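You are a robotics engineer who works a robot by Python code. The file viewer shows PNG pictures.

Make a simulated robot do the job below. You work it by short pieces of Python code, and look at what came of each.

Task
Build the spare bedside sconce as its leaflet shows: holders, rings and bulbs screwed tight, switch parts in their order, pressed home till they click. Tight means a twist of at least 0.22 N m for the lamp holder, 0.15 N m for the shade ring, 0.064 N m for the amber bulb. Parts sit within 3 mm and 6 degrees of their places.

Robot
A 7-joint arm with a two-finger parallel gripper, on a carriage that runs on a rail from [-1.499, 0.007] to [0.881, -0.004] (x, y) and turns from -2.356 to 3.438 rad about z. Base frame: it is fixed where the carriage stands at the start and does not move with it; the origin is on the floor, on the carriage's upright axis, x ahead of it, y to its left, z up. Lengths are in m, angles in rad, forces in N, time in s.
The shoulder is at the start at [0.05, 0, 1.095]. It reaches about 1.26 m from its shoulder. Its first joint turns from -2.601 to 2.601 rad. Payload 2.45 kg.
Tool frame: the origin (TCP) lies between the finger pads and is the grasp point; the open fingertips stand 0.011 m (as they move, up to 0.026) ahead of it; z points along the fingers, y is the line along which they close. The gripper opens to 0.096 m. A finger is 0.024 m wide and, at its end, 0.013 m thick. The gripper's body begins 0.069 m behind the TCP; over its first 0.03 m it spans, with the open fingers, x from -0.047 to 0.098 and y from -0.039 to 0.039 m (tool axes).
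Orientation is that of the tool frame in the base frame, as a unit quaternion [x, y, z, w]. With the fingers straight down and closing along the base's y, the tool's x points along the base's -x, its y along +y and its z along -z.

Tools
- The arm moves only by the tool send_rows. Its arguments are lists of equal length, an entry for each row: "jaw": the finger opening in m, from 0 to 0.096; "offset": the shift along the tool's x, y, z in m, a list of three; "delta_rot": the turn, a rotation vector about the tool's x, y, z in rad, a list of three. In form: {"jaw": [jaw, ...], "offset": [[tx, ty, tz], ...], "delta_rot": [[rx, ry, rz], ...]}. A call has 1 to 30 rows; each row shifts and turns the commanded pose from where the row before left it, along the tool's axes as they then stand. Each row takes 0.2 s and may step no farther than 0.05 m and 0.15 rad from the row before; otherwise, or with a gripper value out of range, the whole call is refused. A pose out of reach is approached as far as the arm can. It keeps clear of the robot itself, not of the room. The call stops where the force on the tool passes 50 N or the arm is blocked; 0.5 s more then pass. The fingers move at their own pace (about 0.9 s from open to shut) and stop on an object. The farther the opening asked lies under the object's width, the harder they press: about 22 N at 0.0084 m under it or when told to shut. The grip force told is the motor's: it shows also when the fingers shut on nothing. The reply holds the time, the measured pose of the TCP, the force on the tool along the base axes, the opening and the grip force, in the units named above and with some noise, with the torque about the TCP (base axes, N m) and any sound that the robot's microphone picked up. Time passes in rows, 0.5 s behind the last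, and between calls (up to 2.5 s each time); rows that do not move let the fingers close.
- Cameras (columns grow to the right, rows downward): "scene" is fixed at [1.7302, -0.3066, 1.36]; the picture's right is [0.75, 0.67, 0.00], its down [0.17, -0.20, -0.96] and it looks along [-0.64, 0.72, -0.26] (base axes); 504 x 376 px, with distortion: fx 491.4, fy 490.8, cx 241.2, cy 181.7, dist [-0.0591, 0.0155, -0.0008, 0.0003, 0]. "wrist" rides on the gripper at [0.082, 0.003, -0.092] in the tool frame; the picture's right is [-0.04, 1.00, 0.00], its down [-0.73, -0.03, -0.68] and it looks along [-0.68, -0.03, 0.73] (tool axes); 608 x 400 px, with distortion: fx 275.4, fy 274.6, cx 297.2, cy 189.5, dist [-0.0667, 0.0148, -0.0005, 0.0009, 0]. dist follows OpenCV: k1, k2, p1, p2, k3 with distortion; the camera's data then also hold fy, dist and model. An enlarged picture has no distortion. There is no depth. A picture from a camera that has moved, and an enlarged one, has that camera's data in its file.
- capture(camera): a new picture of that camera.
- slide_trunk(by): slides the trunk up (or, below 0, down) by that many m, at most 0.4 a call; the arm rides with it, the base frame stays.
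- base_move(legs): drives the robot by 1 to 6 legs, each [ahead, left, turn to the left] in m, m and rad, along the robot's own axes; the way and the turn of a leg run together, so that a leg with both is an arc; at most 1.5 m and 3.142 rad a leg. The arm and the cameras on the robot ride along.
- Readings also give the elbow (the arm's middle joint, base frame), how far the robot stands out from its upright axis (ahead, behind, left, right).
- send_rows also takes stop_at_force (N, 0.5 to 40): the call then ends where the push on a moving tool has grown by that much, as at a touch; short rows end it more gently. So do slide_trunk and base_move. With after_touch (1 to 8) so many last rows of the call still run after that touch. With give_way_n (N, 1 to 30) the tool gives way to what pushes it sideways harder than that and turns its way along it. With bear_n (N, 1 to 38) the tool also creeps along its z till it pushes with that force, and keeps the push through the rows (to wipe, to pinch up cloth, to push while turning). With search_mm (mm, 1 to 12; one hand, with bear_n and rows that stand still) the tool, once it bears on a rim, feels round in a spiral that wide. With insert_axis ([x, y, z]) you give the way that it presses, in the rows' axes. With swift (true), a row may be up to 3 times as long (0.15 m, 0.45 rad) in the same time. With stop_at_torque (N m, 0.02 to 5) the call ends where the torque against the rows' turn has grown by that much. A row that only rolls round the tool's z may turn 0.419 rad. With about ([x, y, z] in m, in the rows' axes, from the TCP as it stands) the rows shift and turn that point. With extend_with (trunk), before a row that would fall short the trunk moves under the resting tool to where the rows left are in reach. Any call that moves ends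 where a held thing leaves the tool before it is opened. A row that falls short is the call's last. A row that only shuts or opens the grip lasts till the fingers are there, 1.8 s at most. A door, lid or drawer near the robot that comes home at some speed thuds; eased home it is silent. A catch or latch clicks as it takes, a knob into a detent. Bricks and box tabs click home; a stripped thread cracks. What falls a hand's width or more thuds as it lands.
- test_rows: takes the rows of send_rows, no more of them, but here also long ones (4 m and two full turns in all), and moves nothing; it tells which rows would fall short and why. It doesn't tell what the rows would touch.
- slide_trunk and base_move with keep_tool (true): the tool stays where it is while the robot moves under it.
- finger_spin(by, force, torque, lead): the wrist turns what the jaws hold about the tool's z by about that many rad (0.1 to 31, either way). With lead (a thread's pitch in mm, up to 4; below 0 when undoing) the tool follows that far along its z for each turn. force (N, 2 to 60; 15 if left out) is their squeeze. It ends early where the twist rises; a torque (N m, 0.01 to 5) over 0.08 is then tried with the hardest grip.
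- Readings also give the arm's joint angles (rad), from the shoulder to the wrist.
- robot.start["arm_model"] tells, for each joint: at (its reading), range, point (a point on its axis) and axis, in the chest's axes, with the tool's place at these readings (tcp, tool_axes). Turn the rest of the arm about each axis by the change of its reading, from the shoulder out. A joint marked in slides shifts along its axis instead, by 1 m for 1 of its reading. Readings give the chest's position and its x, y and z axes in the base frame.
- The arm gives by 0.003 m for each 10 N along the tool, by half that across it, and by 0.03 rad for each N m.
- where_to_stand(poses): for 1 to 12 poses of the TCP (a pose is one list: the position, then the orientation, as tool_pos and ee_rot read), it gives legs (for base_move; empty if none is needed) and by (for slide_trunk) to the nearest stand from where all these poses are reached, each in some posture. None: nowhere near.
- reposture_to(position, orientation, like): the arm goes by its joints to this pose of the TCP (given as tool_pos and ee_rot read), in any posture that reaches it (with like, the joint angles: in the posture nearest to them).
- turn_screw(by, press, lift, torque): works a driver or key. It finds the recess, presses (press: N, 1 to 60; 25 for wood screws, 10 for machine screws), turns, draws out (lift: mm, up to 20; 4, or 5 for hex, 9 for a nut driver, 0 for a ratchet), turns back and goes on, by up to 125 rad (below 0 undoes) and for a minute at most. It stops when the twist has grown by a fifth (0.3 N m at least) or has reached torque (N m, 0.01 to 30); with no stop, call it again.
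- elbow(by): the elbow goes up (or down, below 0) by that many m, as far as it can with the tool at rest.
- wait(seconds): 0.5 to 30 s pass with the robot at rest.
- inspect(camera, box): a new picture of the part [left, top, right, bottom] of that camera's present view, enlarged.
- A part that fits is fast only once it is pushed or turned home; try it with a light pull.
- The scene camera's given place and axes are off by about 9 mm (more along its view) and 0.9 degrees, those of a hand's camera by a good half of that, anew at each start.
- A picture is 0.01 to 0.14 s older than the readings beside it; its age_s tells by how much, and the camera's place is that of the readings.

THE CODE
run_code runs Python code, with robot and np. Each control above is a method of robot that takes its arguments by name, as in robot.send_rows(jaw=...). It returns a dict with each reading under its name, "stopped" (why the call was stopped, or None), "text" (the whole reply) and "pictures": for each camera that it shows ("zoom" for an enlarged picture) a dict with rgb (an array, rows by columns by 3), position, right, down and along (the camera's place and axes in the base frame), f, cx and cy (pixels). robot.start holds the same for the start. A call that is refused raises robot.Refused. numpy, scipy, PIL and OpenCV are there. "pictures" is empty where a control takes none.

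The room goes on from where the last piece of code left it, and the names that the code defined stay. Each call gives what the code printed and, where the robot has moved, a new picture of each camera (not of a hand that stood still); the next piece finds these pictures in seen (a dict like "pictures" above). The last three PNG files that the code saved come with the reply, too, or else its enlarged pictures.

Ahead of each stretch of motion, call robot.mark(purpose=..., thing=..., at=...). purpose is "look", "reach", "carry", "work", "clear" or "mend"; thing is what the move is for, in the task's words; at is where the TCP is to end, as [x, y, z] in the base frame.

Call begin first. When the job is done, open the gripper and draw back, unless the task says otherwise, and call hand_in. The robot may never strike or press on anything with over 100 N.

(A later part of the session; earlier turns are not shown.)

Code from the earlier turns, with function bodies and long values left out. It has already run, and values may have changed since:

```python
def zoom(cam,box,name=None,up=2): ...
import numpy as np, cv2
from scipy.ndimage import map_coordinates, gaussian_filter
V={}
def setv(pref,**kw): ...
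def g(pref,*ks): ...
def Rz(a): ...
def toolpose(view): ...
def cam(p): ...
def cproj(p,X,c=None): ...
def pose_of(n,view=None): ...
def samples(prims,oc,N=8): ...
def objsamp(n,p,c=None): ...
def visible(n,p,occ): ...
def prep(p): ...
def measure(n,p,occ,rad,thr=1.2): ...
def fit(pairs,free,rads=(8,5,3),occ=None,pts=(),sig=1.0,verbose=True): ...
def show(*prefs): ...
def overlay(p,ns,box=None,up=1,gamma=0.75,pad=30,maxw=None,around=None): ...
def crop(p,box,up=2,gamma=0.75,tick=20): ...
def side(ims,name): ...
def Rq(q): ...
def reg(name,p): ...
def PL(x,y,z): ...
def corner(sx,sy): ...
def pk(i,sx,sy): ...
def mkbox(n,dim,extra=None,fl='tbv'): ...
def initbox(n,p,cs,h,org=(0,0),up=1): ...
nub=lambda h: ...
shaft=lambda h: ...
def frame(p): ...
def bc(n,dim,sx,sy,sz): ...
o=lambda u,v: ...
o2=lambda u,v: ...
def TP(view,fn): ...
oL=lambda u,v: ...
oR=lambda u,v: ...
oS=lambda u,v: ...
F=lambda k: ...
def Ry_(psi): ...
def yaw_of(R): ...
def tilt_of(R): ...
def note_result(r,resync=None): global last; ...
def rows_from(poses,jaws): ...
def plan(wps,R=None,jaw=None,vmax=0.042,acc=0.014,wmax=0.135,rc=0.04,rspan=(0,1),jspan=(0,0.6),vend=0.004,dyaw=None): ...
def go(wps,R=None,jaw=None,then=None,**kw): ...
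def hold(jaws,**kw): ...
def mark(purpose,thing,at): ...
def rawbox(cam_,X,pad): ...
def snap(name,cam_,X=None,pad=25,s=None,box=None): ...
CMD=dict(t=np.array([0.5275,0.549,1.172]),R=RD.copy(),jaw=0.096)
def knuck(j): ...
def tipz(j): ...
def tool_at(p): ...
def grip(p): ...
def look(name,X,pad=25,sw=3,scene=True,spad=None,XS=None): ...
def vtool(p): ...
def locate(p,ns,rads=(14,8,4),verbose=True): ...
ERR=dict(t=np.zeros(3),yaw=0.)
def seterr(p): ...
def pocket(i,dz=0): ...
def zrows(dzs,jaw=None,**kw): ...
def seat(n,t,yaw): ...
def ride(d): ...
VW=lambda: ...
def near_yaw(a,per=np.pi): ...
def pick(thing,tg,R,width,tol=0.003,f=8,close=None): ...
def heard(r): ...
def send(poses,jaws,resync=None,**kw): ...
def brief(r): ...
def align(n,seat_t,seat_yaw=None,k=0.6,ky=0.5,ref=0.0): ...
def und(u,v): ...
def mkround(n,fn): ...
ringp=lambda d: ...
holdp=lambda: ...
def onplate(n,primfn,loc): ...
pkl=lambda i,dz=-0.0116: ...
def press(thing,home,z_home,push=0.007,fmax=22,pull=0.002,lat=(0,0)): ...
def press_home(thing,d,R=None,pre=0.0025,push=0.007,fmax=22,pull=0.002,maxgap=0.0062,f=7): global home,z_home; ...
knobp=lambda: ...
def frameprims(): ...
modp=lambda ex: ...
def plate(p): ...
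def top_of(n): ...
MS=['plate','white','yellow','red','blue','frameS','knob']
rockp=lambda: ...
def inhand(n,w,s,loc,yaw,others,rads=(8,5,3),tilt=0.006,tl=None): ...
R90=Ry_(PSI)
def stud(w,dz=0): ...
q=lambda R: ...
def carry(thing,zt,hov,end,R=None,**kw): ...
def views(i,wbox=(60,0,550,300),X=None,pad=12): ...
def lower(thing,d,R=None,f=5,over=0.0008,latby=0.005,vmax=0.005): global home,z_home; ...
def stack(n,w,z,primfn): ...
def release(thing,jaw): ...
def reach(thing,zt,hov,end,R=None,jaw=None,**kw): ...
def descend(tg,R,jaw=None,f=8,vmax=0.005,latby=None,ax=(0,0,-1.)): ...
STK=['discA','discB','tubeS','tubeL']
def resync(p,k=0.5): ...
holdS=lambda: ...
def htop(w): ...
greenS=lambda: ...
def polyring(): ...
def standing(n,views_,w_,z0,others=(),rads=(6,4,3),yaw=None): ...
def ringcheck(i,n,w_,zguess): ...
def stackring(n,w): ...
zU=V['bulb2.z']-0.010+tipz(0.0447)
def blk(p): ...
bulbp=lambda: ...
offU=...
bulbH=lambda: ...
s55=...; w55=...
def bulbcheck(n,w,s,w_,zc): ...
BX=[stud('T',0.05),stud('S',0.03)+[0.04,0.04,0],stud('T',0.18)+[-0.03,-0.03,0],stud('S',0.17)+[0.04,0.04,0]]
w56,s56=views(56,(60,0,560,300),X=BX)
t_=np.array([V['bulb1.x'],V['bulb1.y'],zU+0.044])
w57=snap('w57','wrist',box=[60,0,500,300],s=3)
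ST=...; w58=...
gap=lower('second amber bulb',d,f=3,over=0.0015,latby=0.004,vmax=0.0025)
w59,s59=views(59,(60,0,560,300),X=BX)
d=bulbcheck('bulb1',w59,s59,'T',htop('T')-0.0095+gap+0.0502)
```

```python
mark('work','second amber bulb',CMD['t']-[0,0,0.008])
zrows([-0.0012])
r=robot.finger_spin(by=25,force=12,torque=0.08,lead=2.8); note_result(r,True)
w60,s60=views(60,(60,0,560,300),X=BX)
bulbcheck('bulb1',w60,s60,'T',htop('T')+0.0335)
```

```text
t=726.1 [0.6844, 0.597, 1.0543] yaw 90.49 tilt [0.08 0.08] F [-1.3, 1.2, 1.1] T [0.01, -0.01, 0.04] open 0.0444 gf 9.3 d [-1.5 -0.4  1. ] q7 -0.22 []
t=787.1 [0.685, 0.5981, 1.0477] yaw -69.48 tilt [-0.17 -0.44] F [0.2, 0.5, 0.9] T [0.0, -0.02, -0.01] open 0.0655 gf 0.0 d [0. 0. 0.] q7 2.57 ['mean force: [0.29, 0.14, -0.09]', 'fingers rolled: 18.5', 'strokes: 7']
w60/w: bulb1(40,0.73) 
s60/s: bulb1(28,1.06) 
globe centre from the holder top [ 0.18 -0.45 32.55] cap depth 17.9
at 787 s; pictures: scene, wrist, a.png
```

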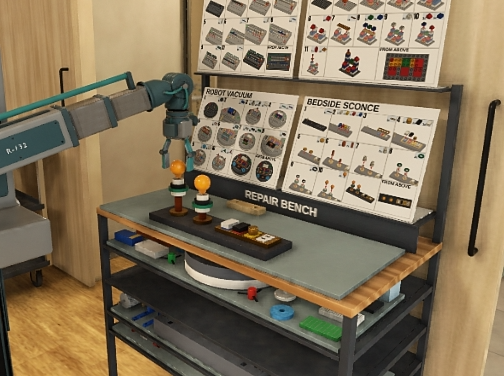

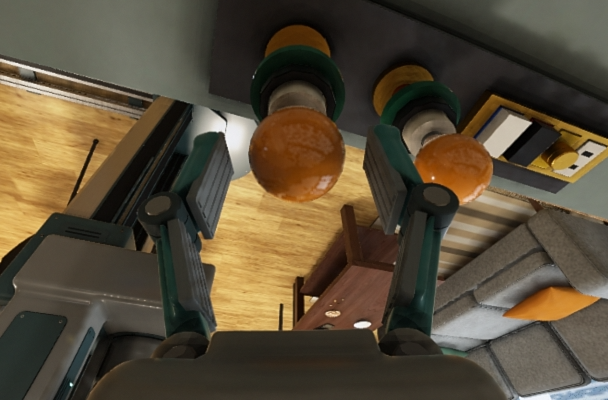

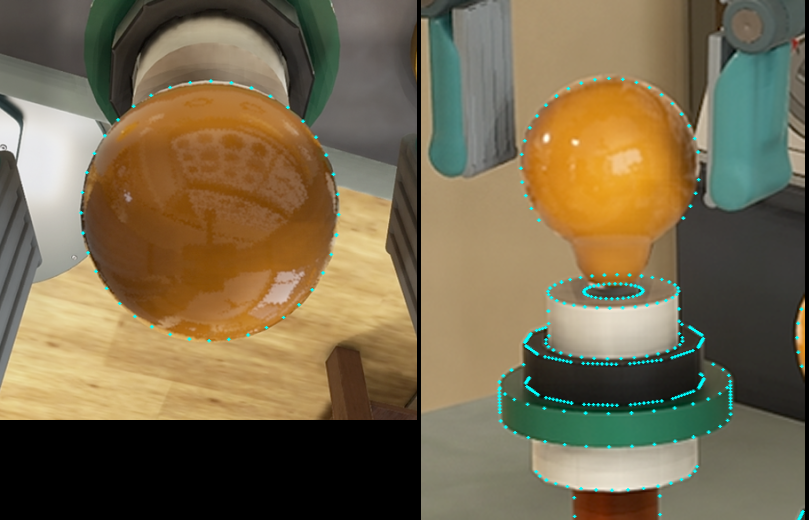

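```python
ims=[]
for p,w_ in ((s60,'T'),(s60,'S'),(s56,'S')):
    u,v=cproj(p,stud(w_,htop(w_)))[0]; ims.append(crop(p,(u-45,v-45,u+45,v+25),6,1.0))
side(ims,'a.png')
# globe outline by colour, in the scene camera alone, on the lamp's axis
def globe_z(p,w_,zs):
    im=cv2.GaussianBlur(p['rgb'].astype(np.float32),(0,0),0.7); sat=(im[...,0]-im[...,2])/(im.sum(2)+20)
    out=[]
    for z in zs:
        c=stud(w_,htop(w_)+z); X,T,vis=samples([('sph',*c,V['bl.r'])],cam(p)[0],N=30); uv=cproj(p,X); cc=cproj(p,c)[0]; n=(uv-cc)/np.linalg.norm(uv-cc,axis=1)[:,None]
        f=lambda q:np.stack([map_coordinates(im[...,k],[q[:,1],q[:,0]],order=1) for k in range(3)],1)
        out.append(np.sqrt(np.linalg.norm(f(uv+0.7*n)-f(uv-0.7*n),axis=1))[vis].mean())
    return zs[int(np.argmax(out))]*1000
zs=np.arange(0.030,0.036,0.00005)
print('T now',globe_z(s60,'T',zs),'S now',globe_z(s60,'S',zs),'S before',globe_z(s56,'S',zs))
print('start: T',globe_z(s59,'T',zs+0.008),'S',globe_z(s55,'S',zs+0.008))
# wrist camera alone, on the axis
for p,w_,n in ((w55,'S','bulb2'),(w56,'S','bulb2'),(w59,'T','bulb1'),(w60,'T','bulb1'),(w60,'S','bulb2'),(w58,'S','bulb2'),(w59,'S','bulb2')):
    print(p['id'],w_,globe_z(p,w_,zs+(0.008 if (p is w55 or (p is w59 and w_=='T')) else 0)))
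```

```text
crop origin 114 179 up 6
crop origin 260 273 up 6
crop origin 260 273 up 6
T now 33.350000000000094 S now 33.3000000000001 S before 33.4000000000001
start: T 41.4000000000001 S 41.650000000000105
w55 S 41.550000000000104
w56 S 33.20000000000009
w59 T 41.350000000000094
w60 T 33.350000000000094
w60 S 33.20000000000009
w58 S 33.15000000000009
w59 S 33.15000000000009
at 787 s; pictures: a.png
```

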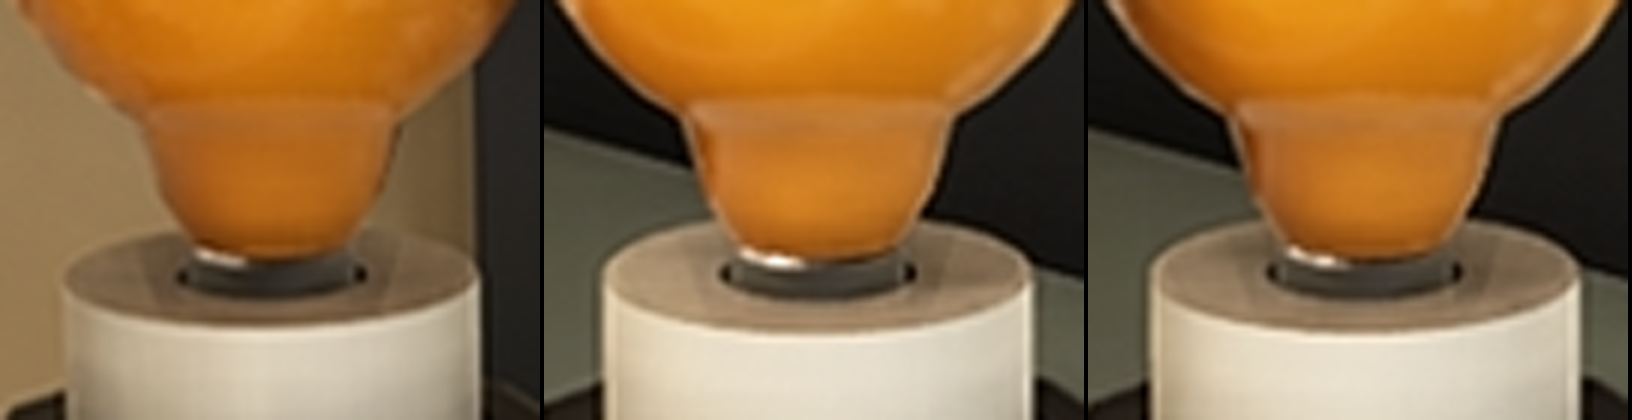

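```python
mark('work','second amber bulb',CMD['t'])
r=robot.finger_spin(by=3,force=12,torque=0.08,lead=2.8); note_result(r,True)
w61,s61=views(61,(60,0,560,300),X=BX); w61['occ']=['grip']; locate(w61,ST,verbose=False)
print('T',globe_z(s61,'T',zs),globe_z(w61,'T',zs),'S',globe_z(s61,'S',zs),globe_z(w61,'S',zs))
side([crop(s61,(0,0,2000,2000),1.4,0.9)],'a.png')
```

```text
t=805.0 [0.6852, 0.5985, 1.048] yaw 41.94 tilt [ 0.19 -0.17] F [-0.1, 0.1, 0.3] T [0.0, -0.01, 0.0] open 0.0647 gf 0.0 d [0. 0. 0.] q7 0.63 ['mean force: [-0.09, -0.06, 0.18]', 'fingers rolled: 0.017', 'strokes: 2', 'stopped: the twist at the wrist rose to the torque asked for']
T 33.15000000000009 33.6000000000001 S 33.3000000000001 33.15000000000009
crop origin 0 0 up 1.4
at 805 s; pictures: scene, wrist, a.png
```

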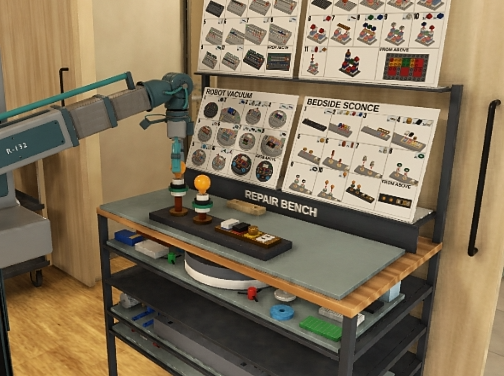

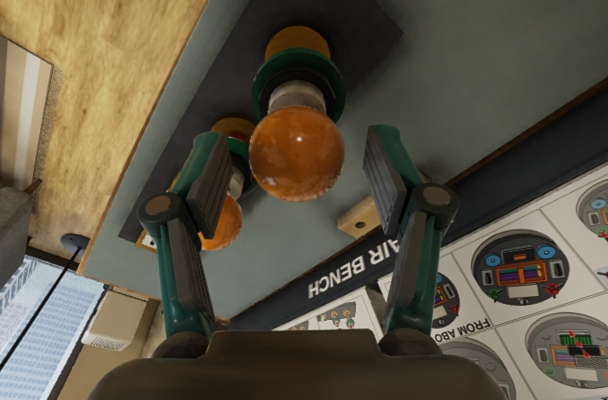

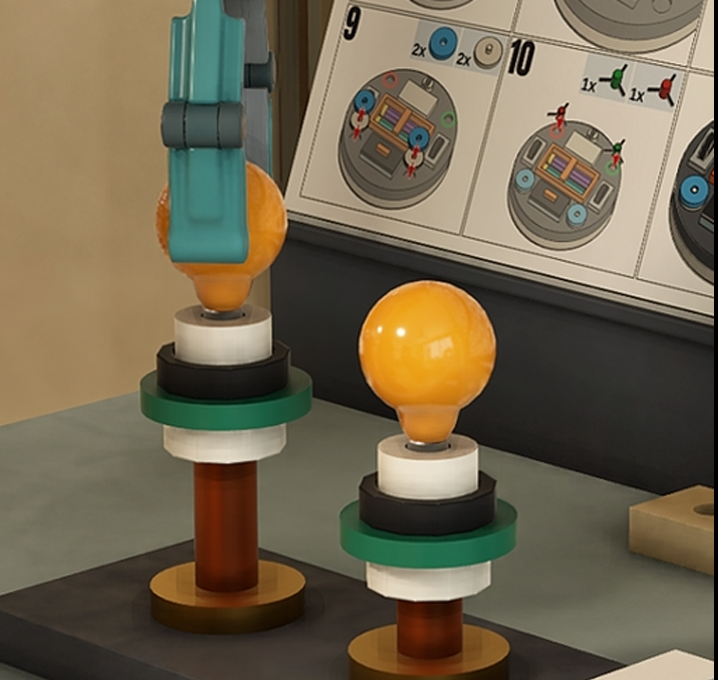

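```python
resync(w61,0.8)
end=np.array([0.59,0.66,1.15])
poses,jaws=plan([[CMD['t'][0],CMD['t'][1],1.125],end],R=Ry_(yaw_of(CMD['R'])),jaw=0.096,jspan=(0.3,1),rc=0.03)
print(robot.test_rows(**rows_from(poses,jaws))['text'])
mark('clear','finished sconce',end)
send(poses,jaws)
sF=snap('sF','scene',box=[140,150,300,270]); sF['occ']=[]
stack('bulb1','T',lambda:htop('T')+0.0333,lambda:[('sph',0,0,0,V['bl.r'])])
ALL=MS+STK+['bulb1','blk']
old=g('plate','x','y','yaw'); fit([(sF,ALL)],['plate.x','plate.y','plate.yaw'],rads=(3,3)); print('plate moved',(g('plate','x','y','yaw')-old)*[1000,1000,57.3])
side([crop(sF,(0,0,2000,2000),1.5,0.85)],'a.png')
zoom('scene',[345,170,420,226],'b.png',up=2);
```

```text
every row is in reach
t=807.7 [0.5892, 0.6593, 1.1503] yaw 41.94 tilt [ 0.3  -0.13] F [-0.2, 0.3, 0.1] T [-0.01, 0.0, -0.03] open 0.0959 gf 0.0 d [-0.8 -0.7  0.3] q7 0.79 []
sF/s: plate(148,0.27) white(16,0.16) yellow(7,0.05) frameS(131,0.38) knob(48,0.34) rockB(58,0.44) rockW(55,0.46) discA(58,0.93) discB(44,0.50) tubeS(30,0.92) tubeL(16,0.63) holdA(84,0.32) holdB(86,0.36) greenA(54,0.34) greenB(55,0.68) ringB(140,0.56) ringA(139,0.62) bulb2(29,0.31) bulb1(29,0.35) blk(127,0.34) 
plate moved [-0.132  -0.0335  0.0123]
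crop origin 0 0 up 1.5
at 808 s; pictures: scene, wrist, a.png, b.png
```

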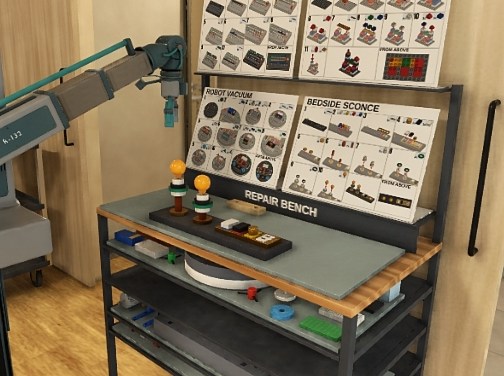

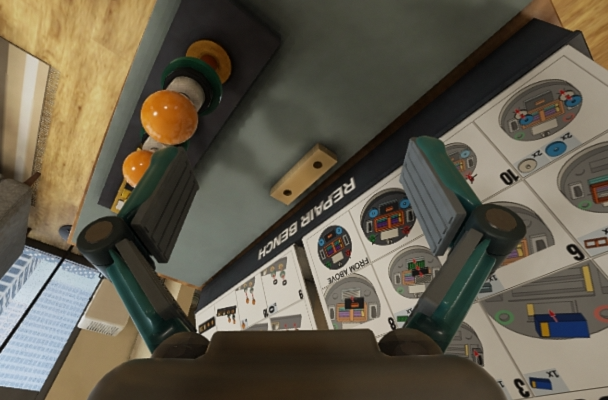

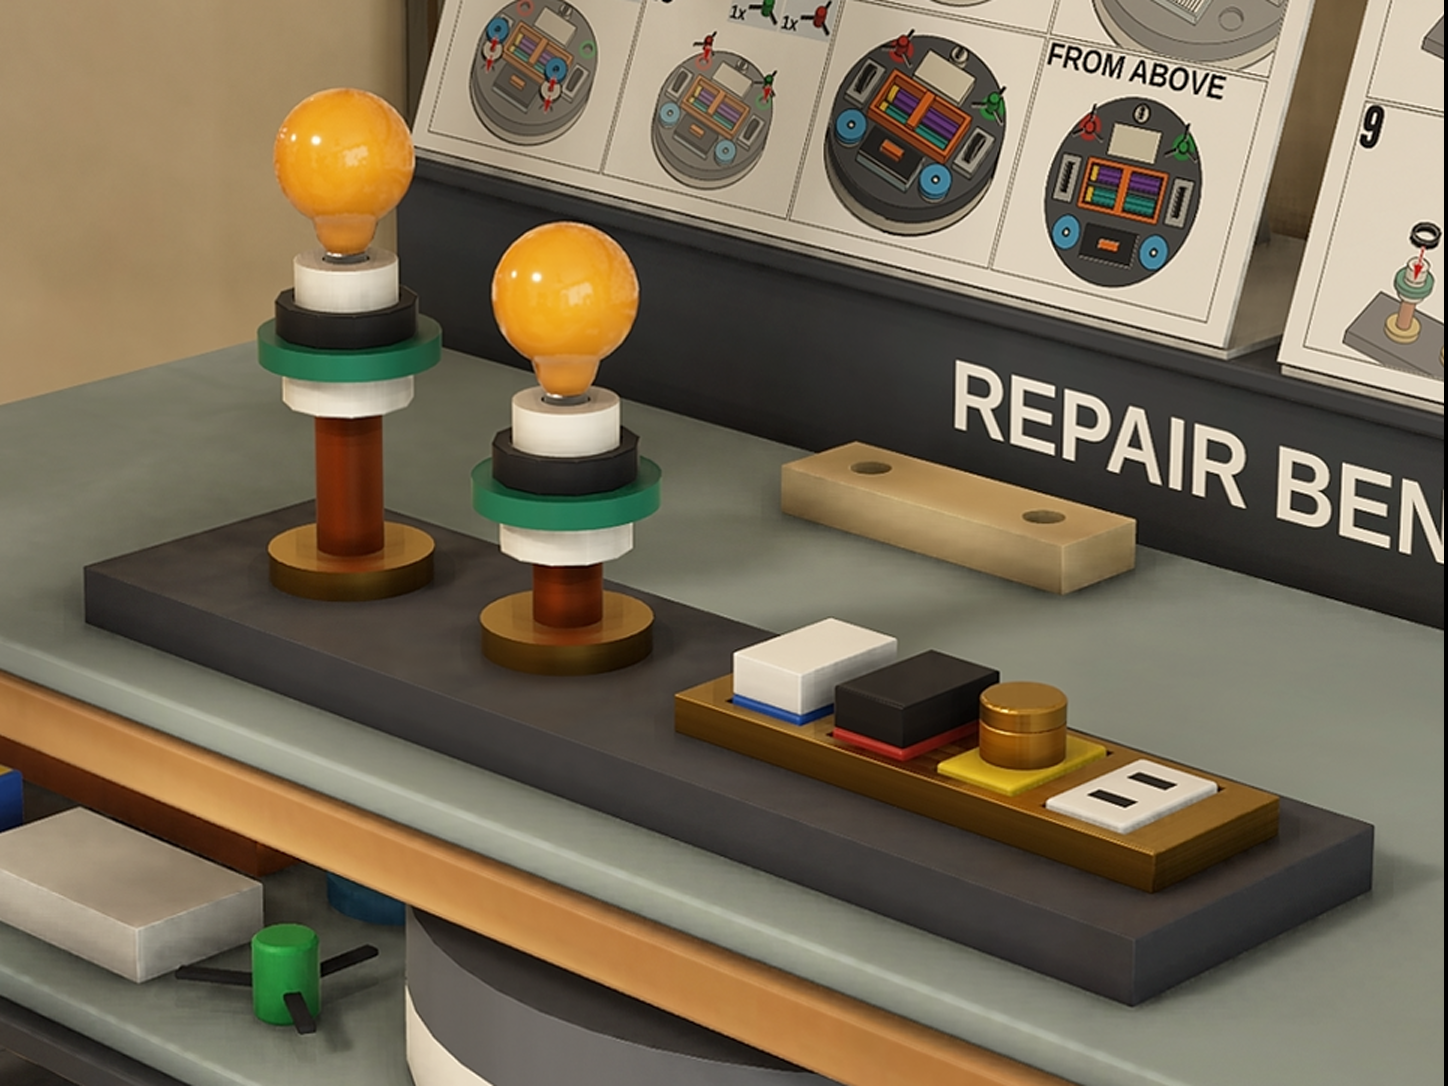

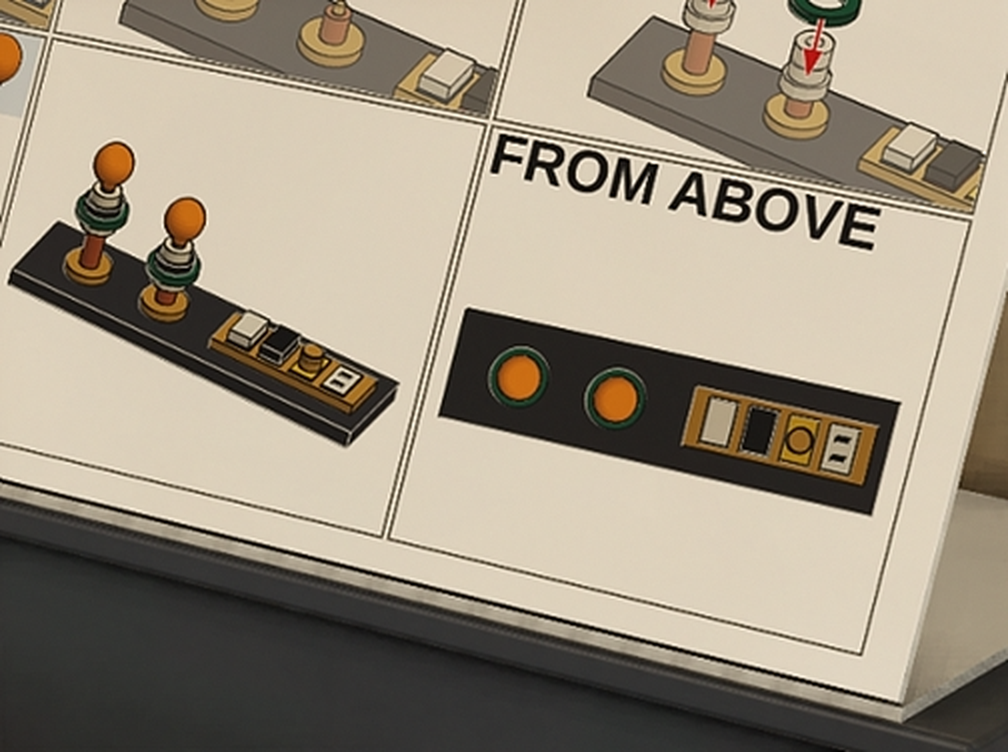

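Request:
hand_in()

```text
Handed in.
```

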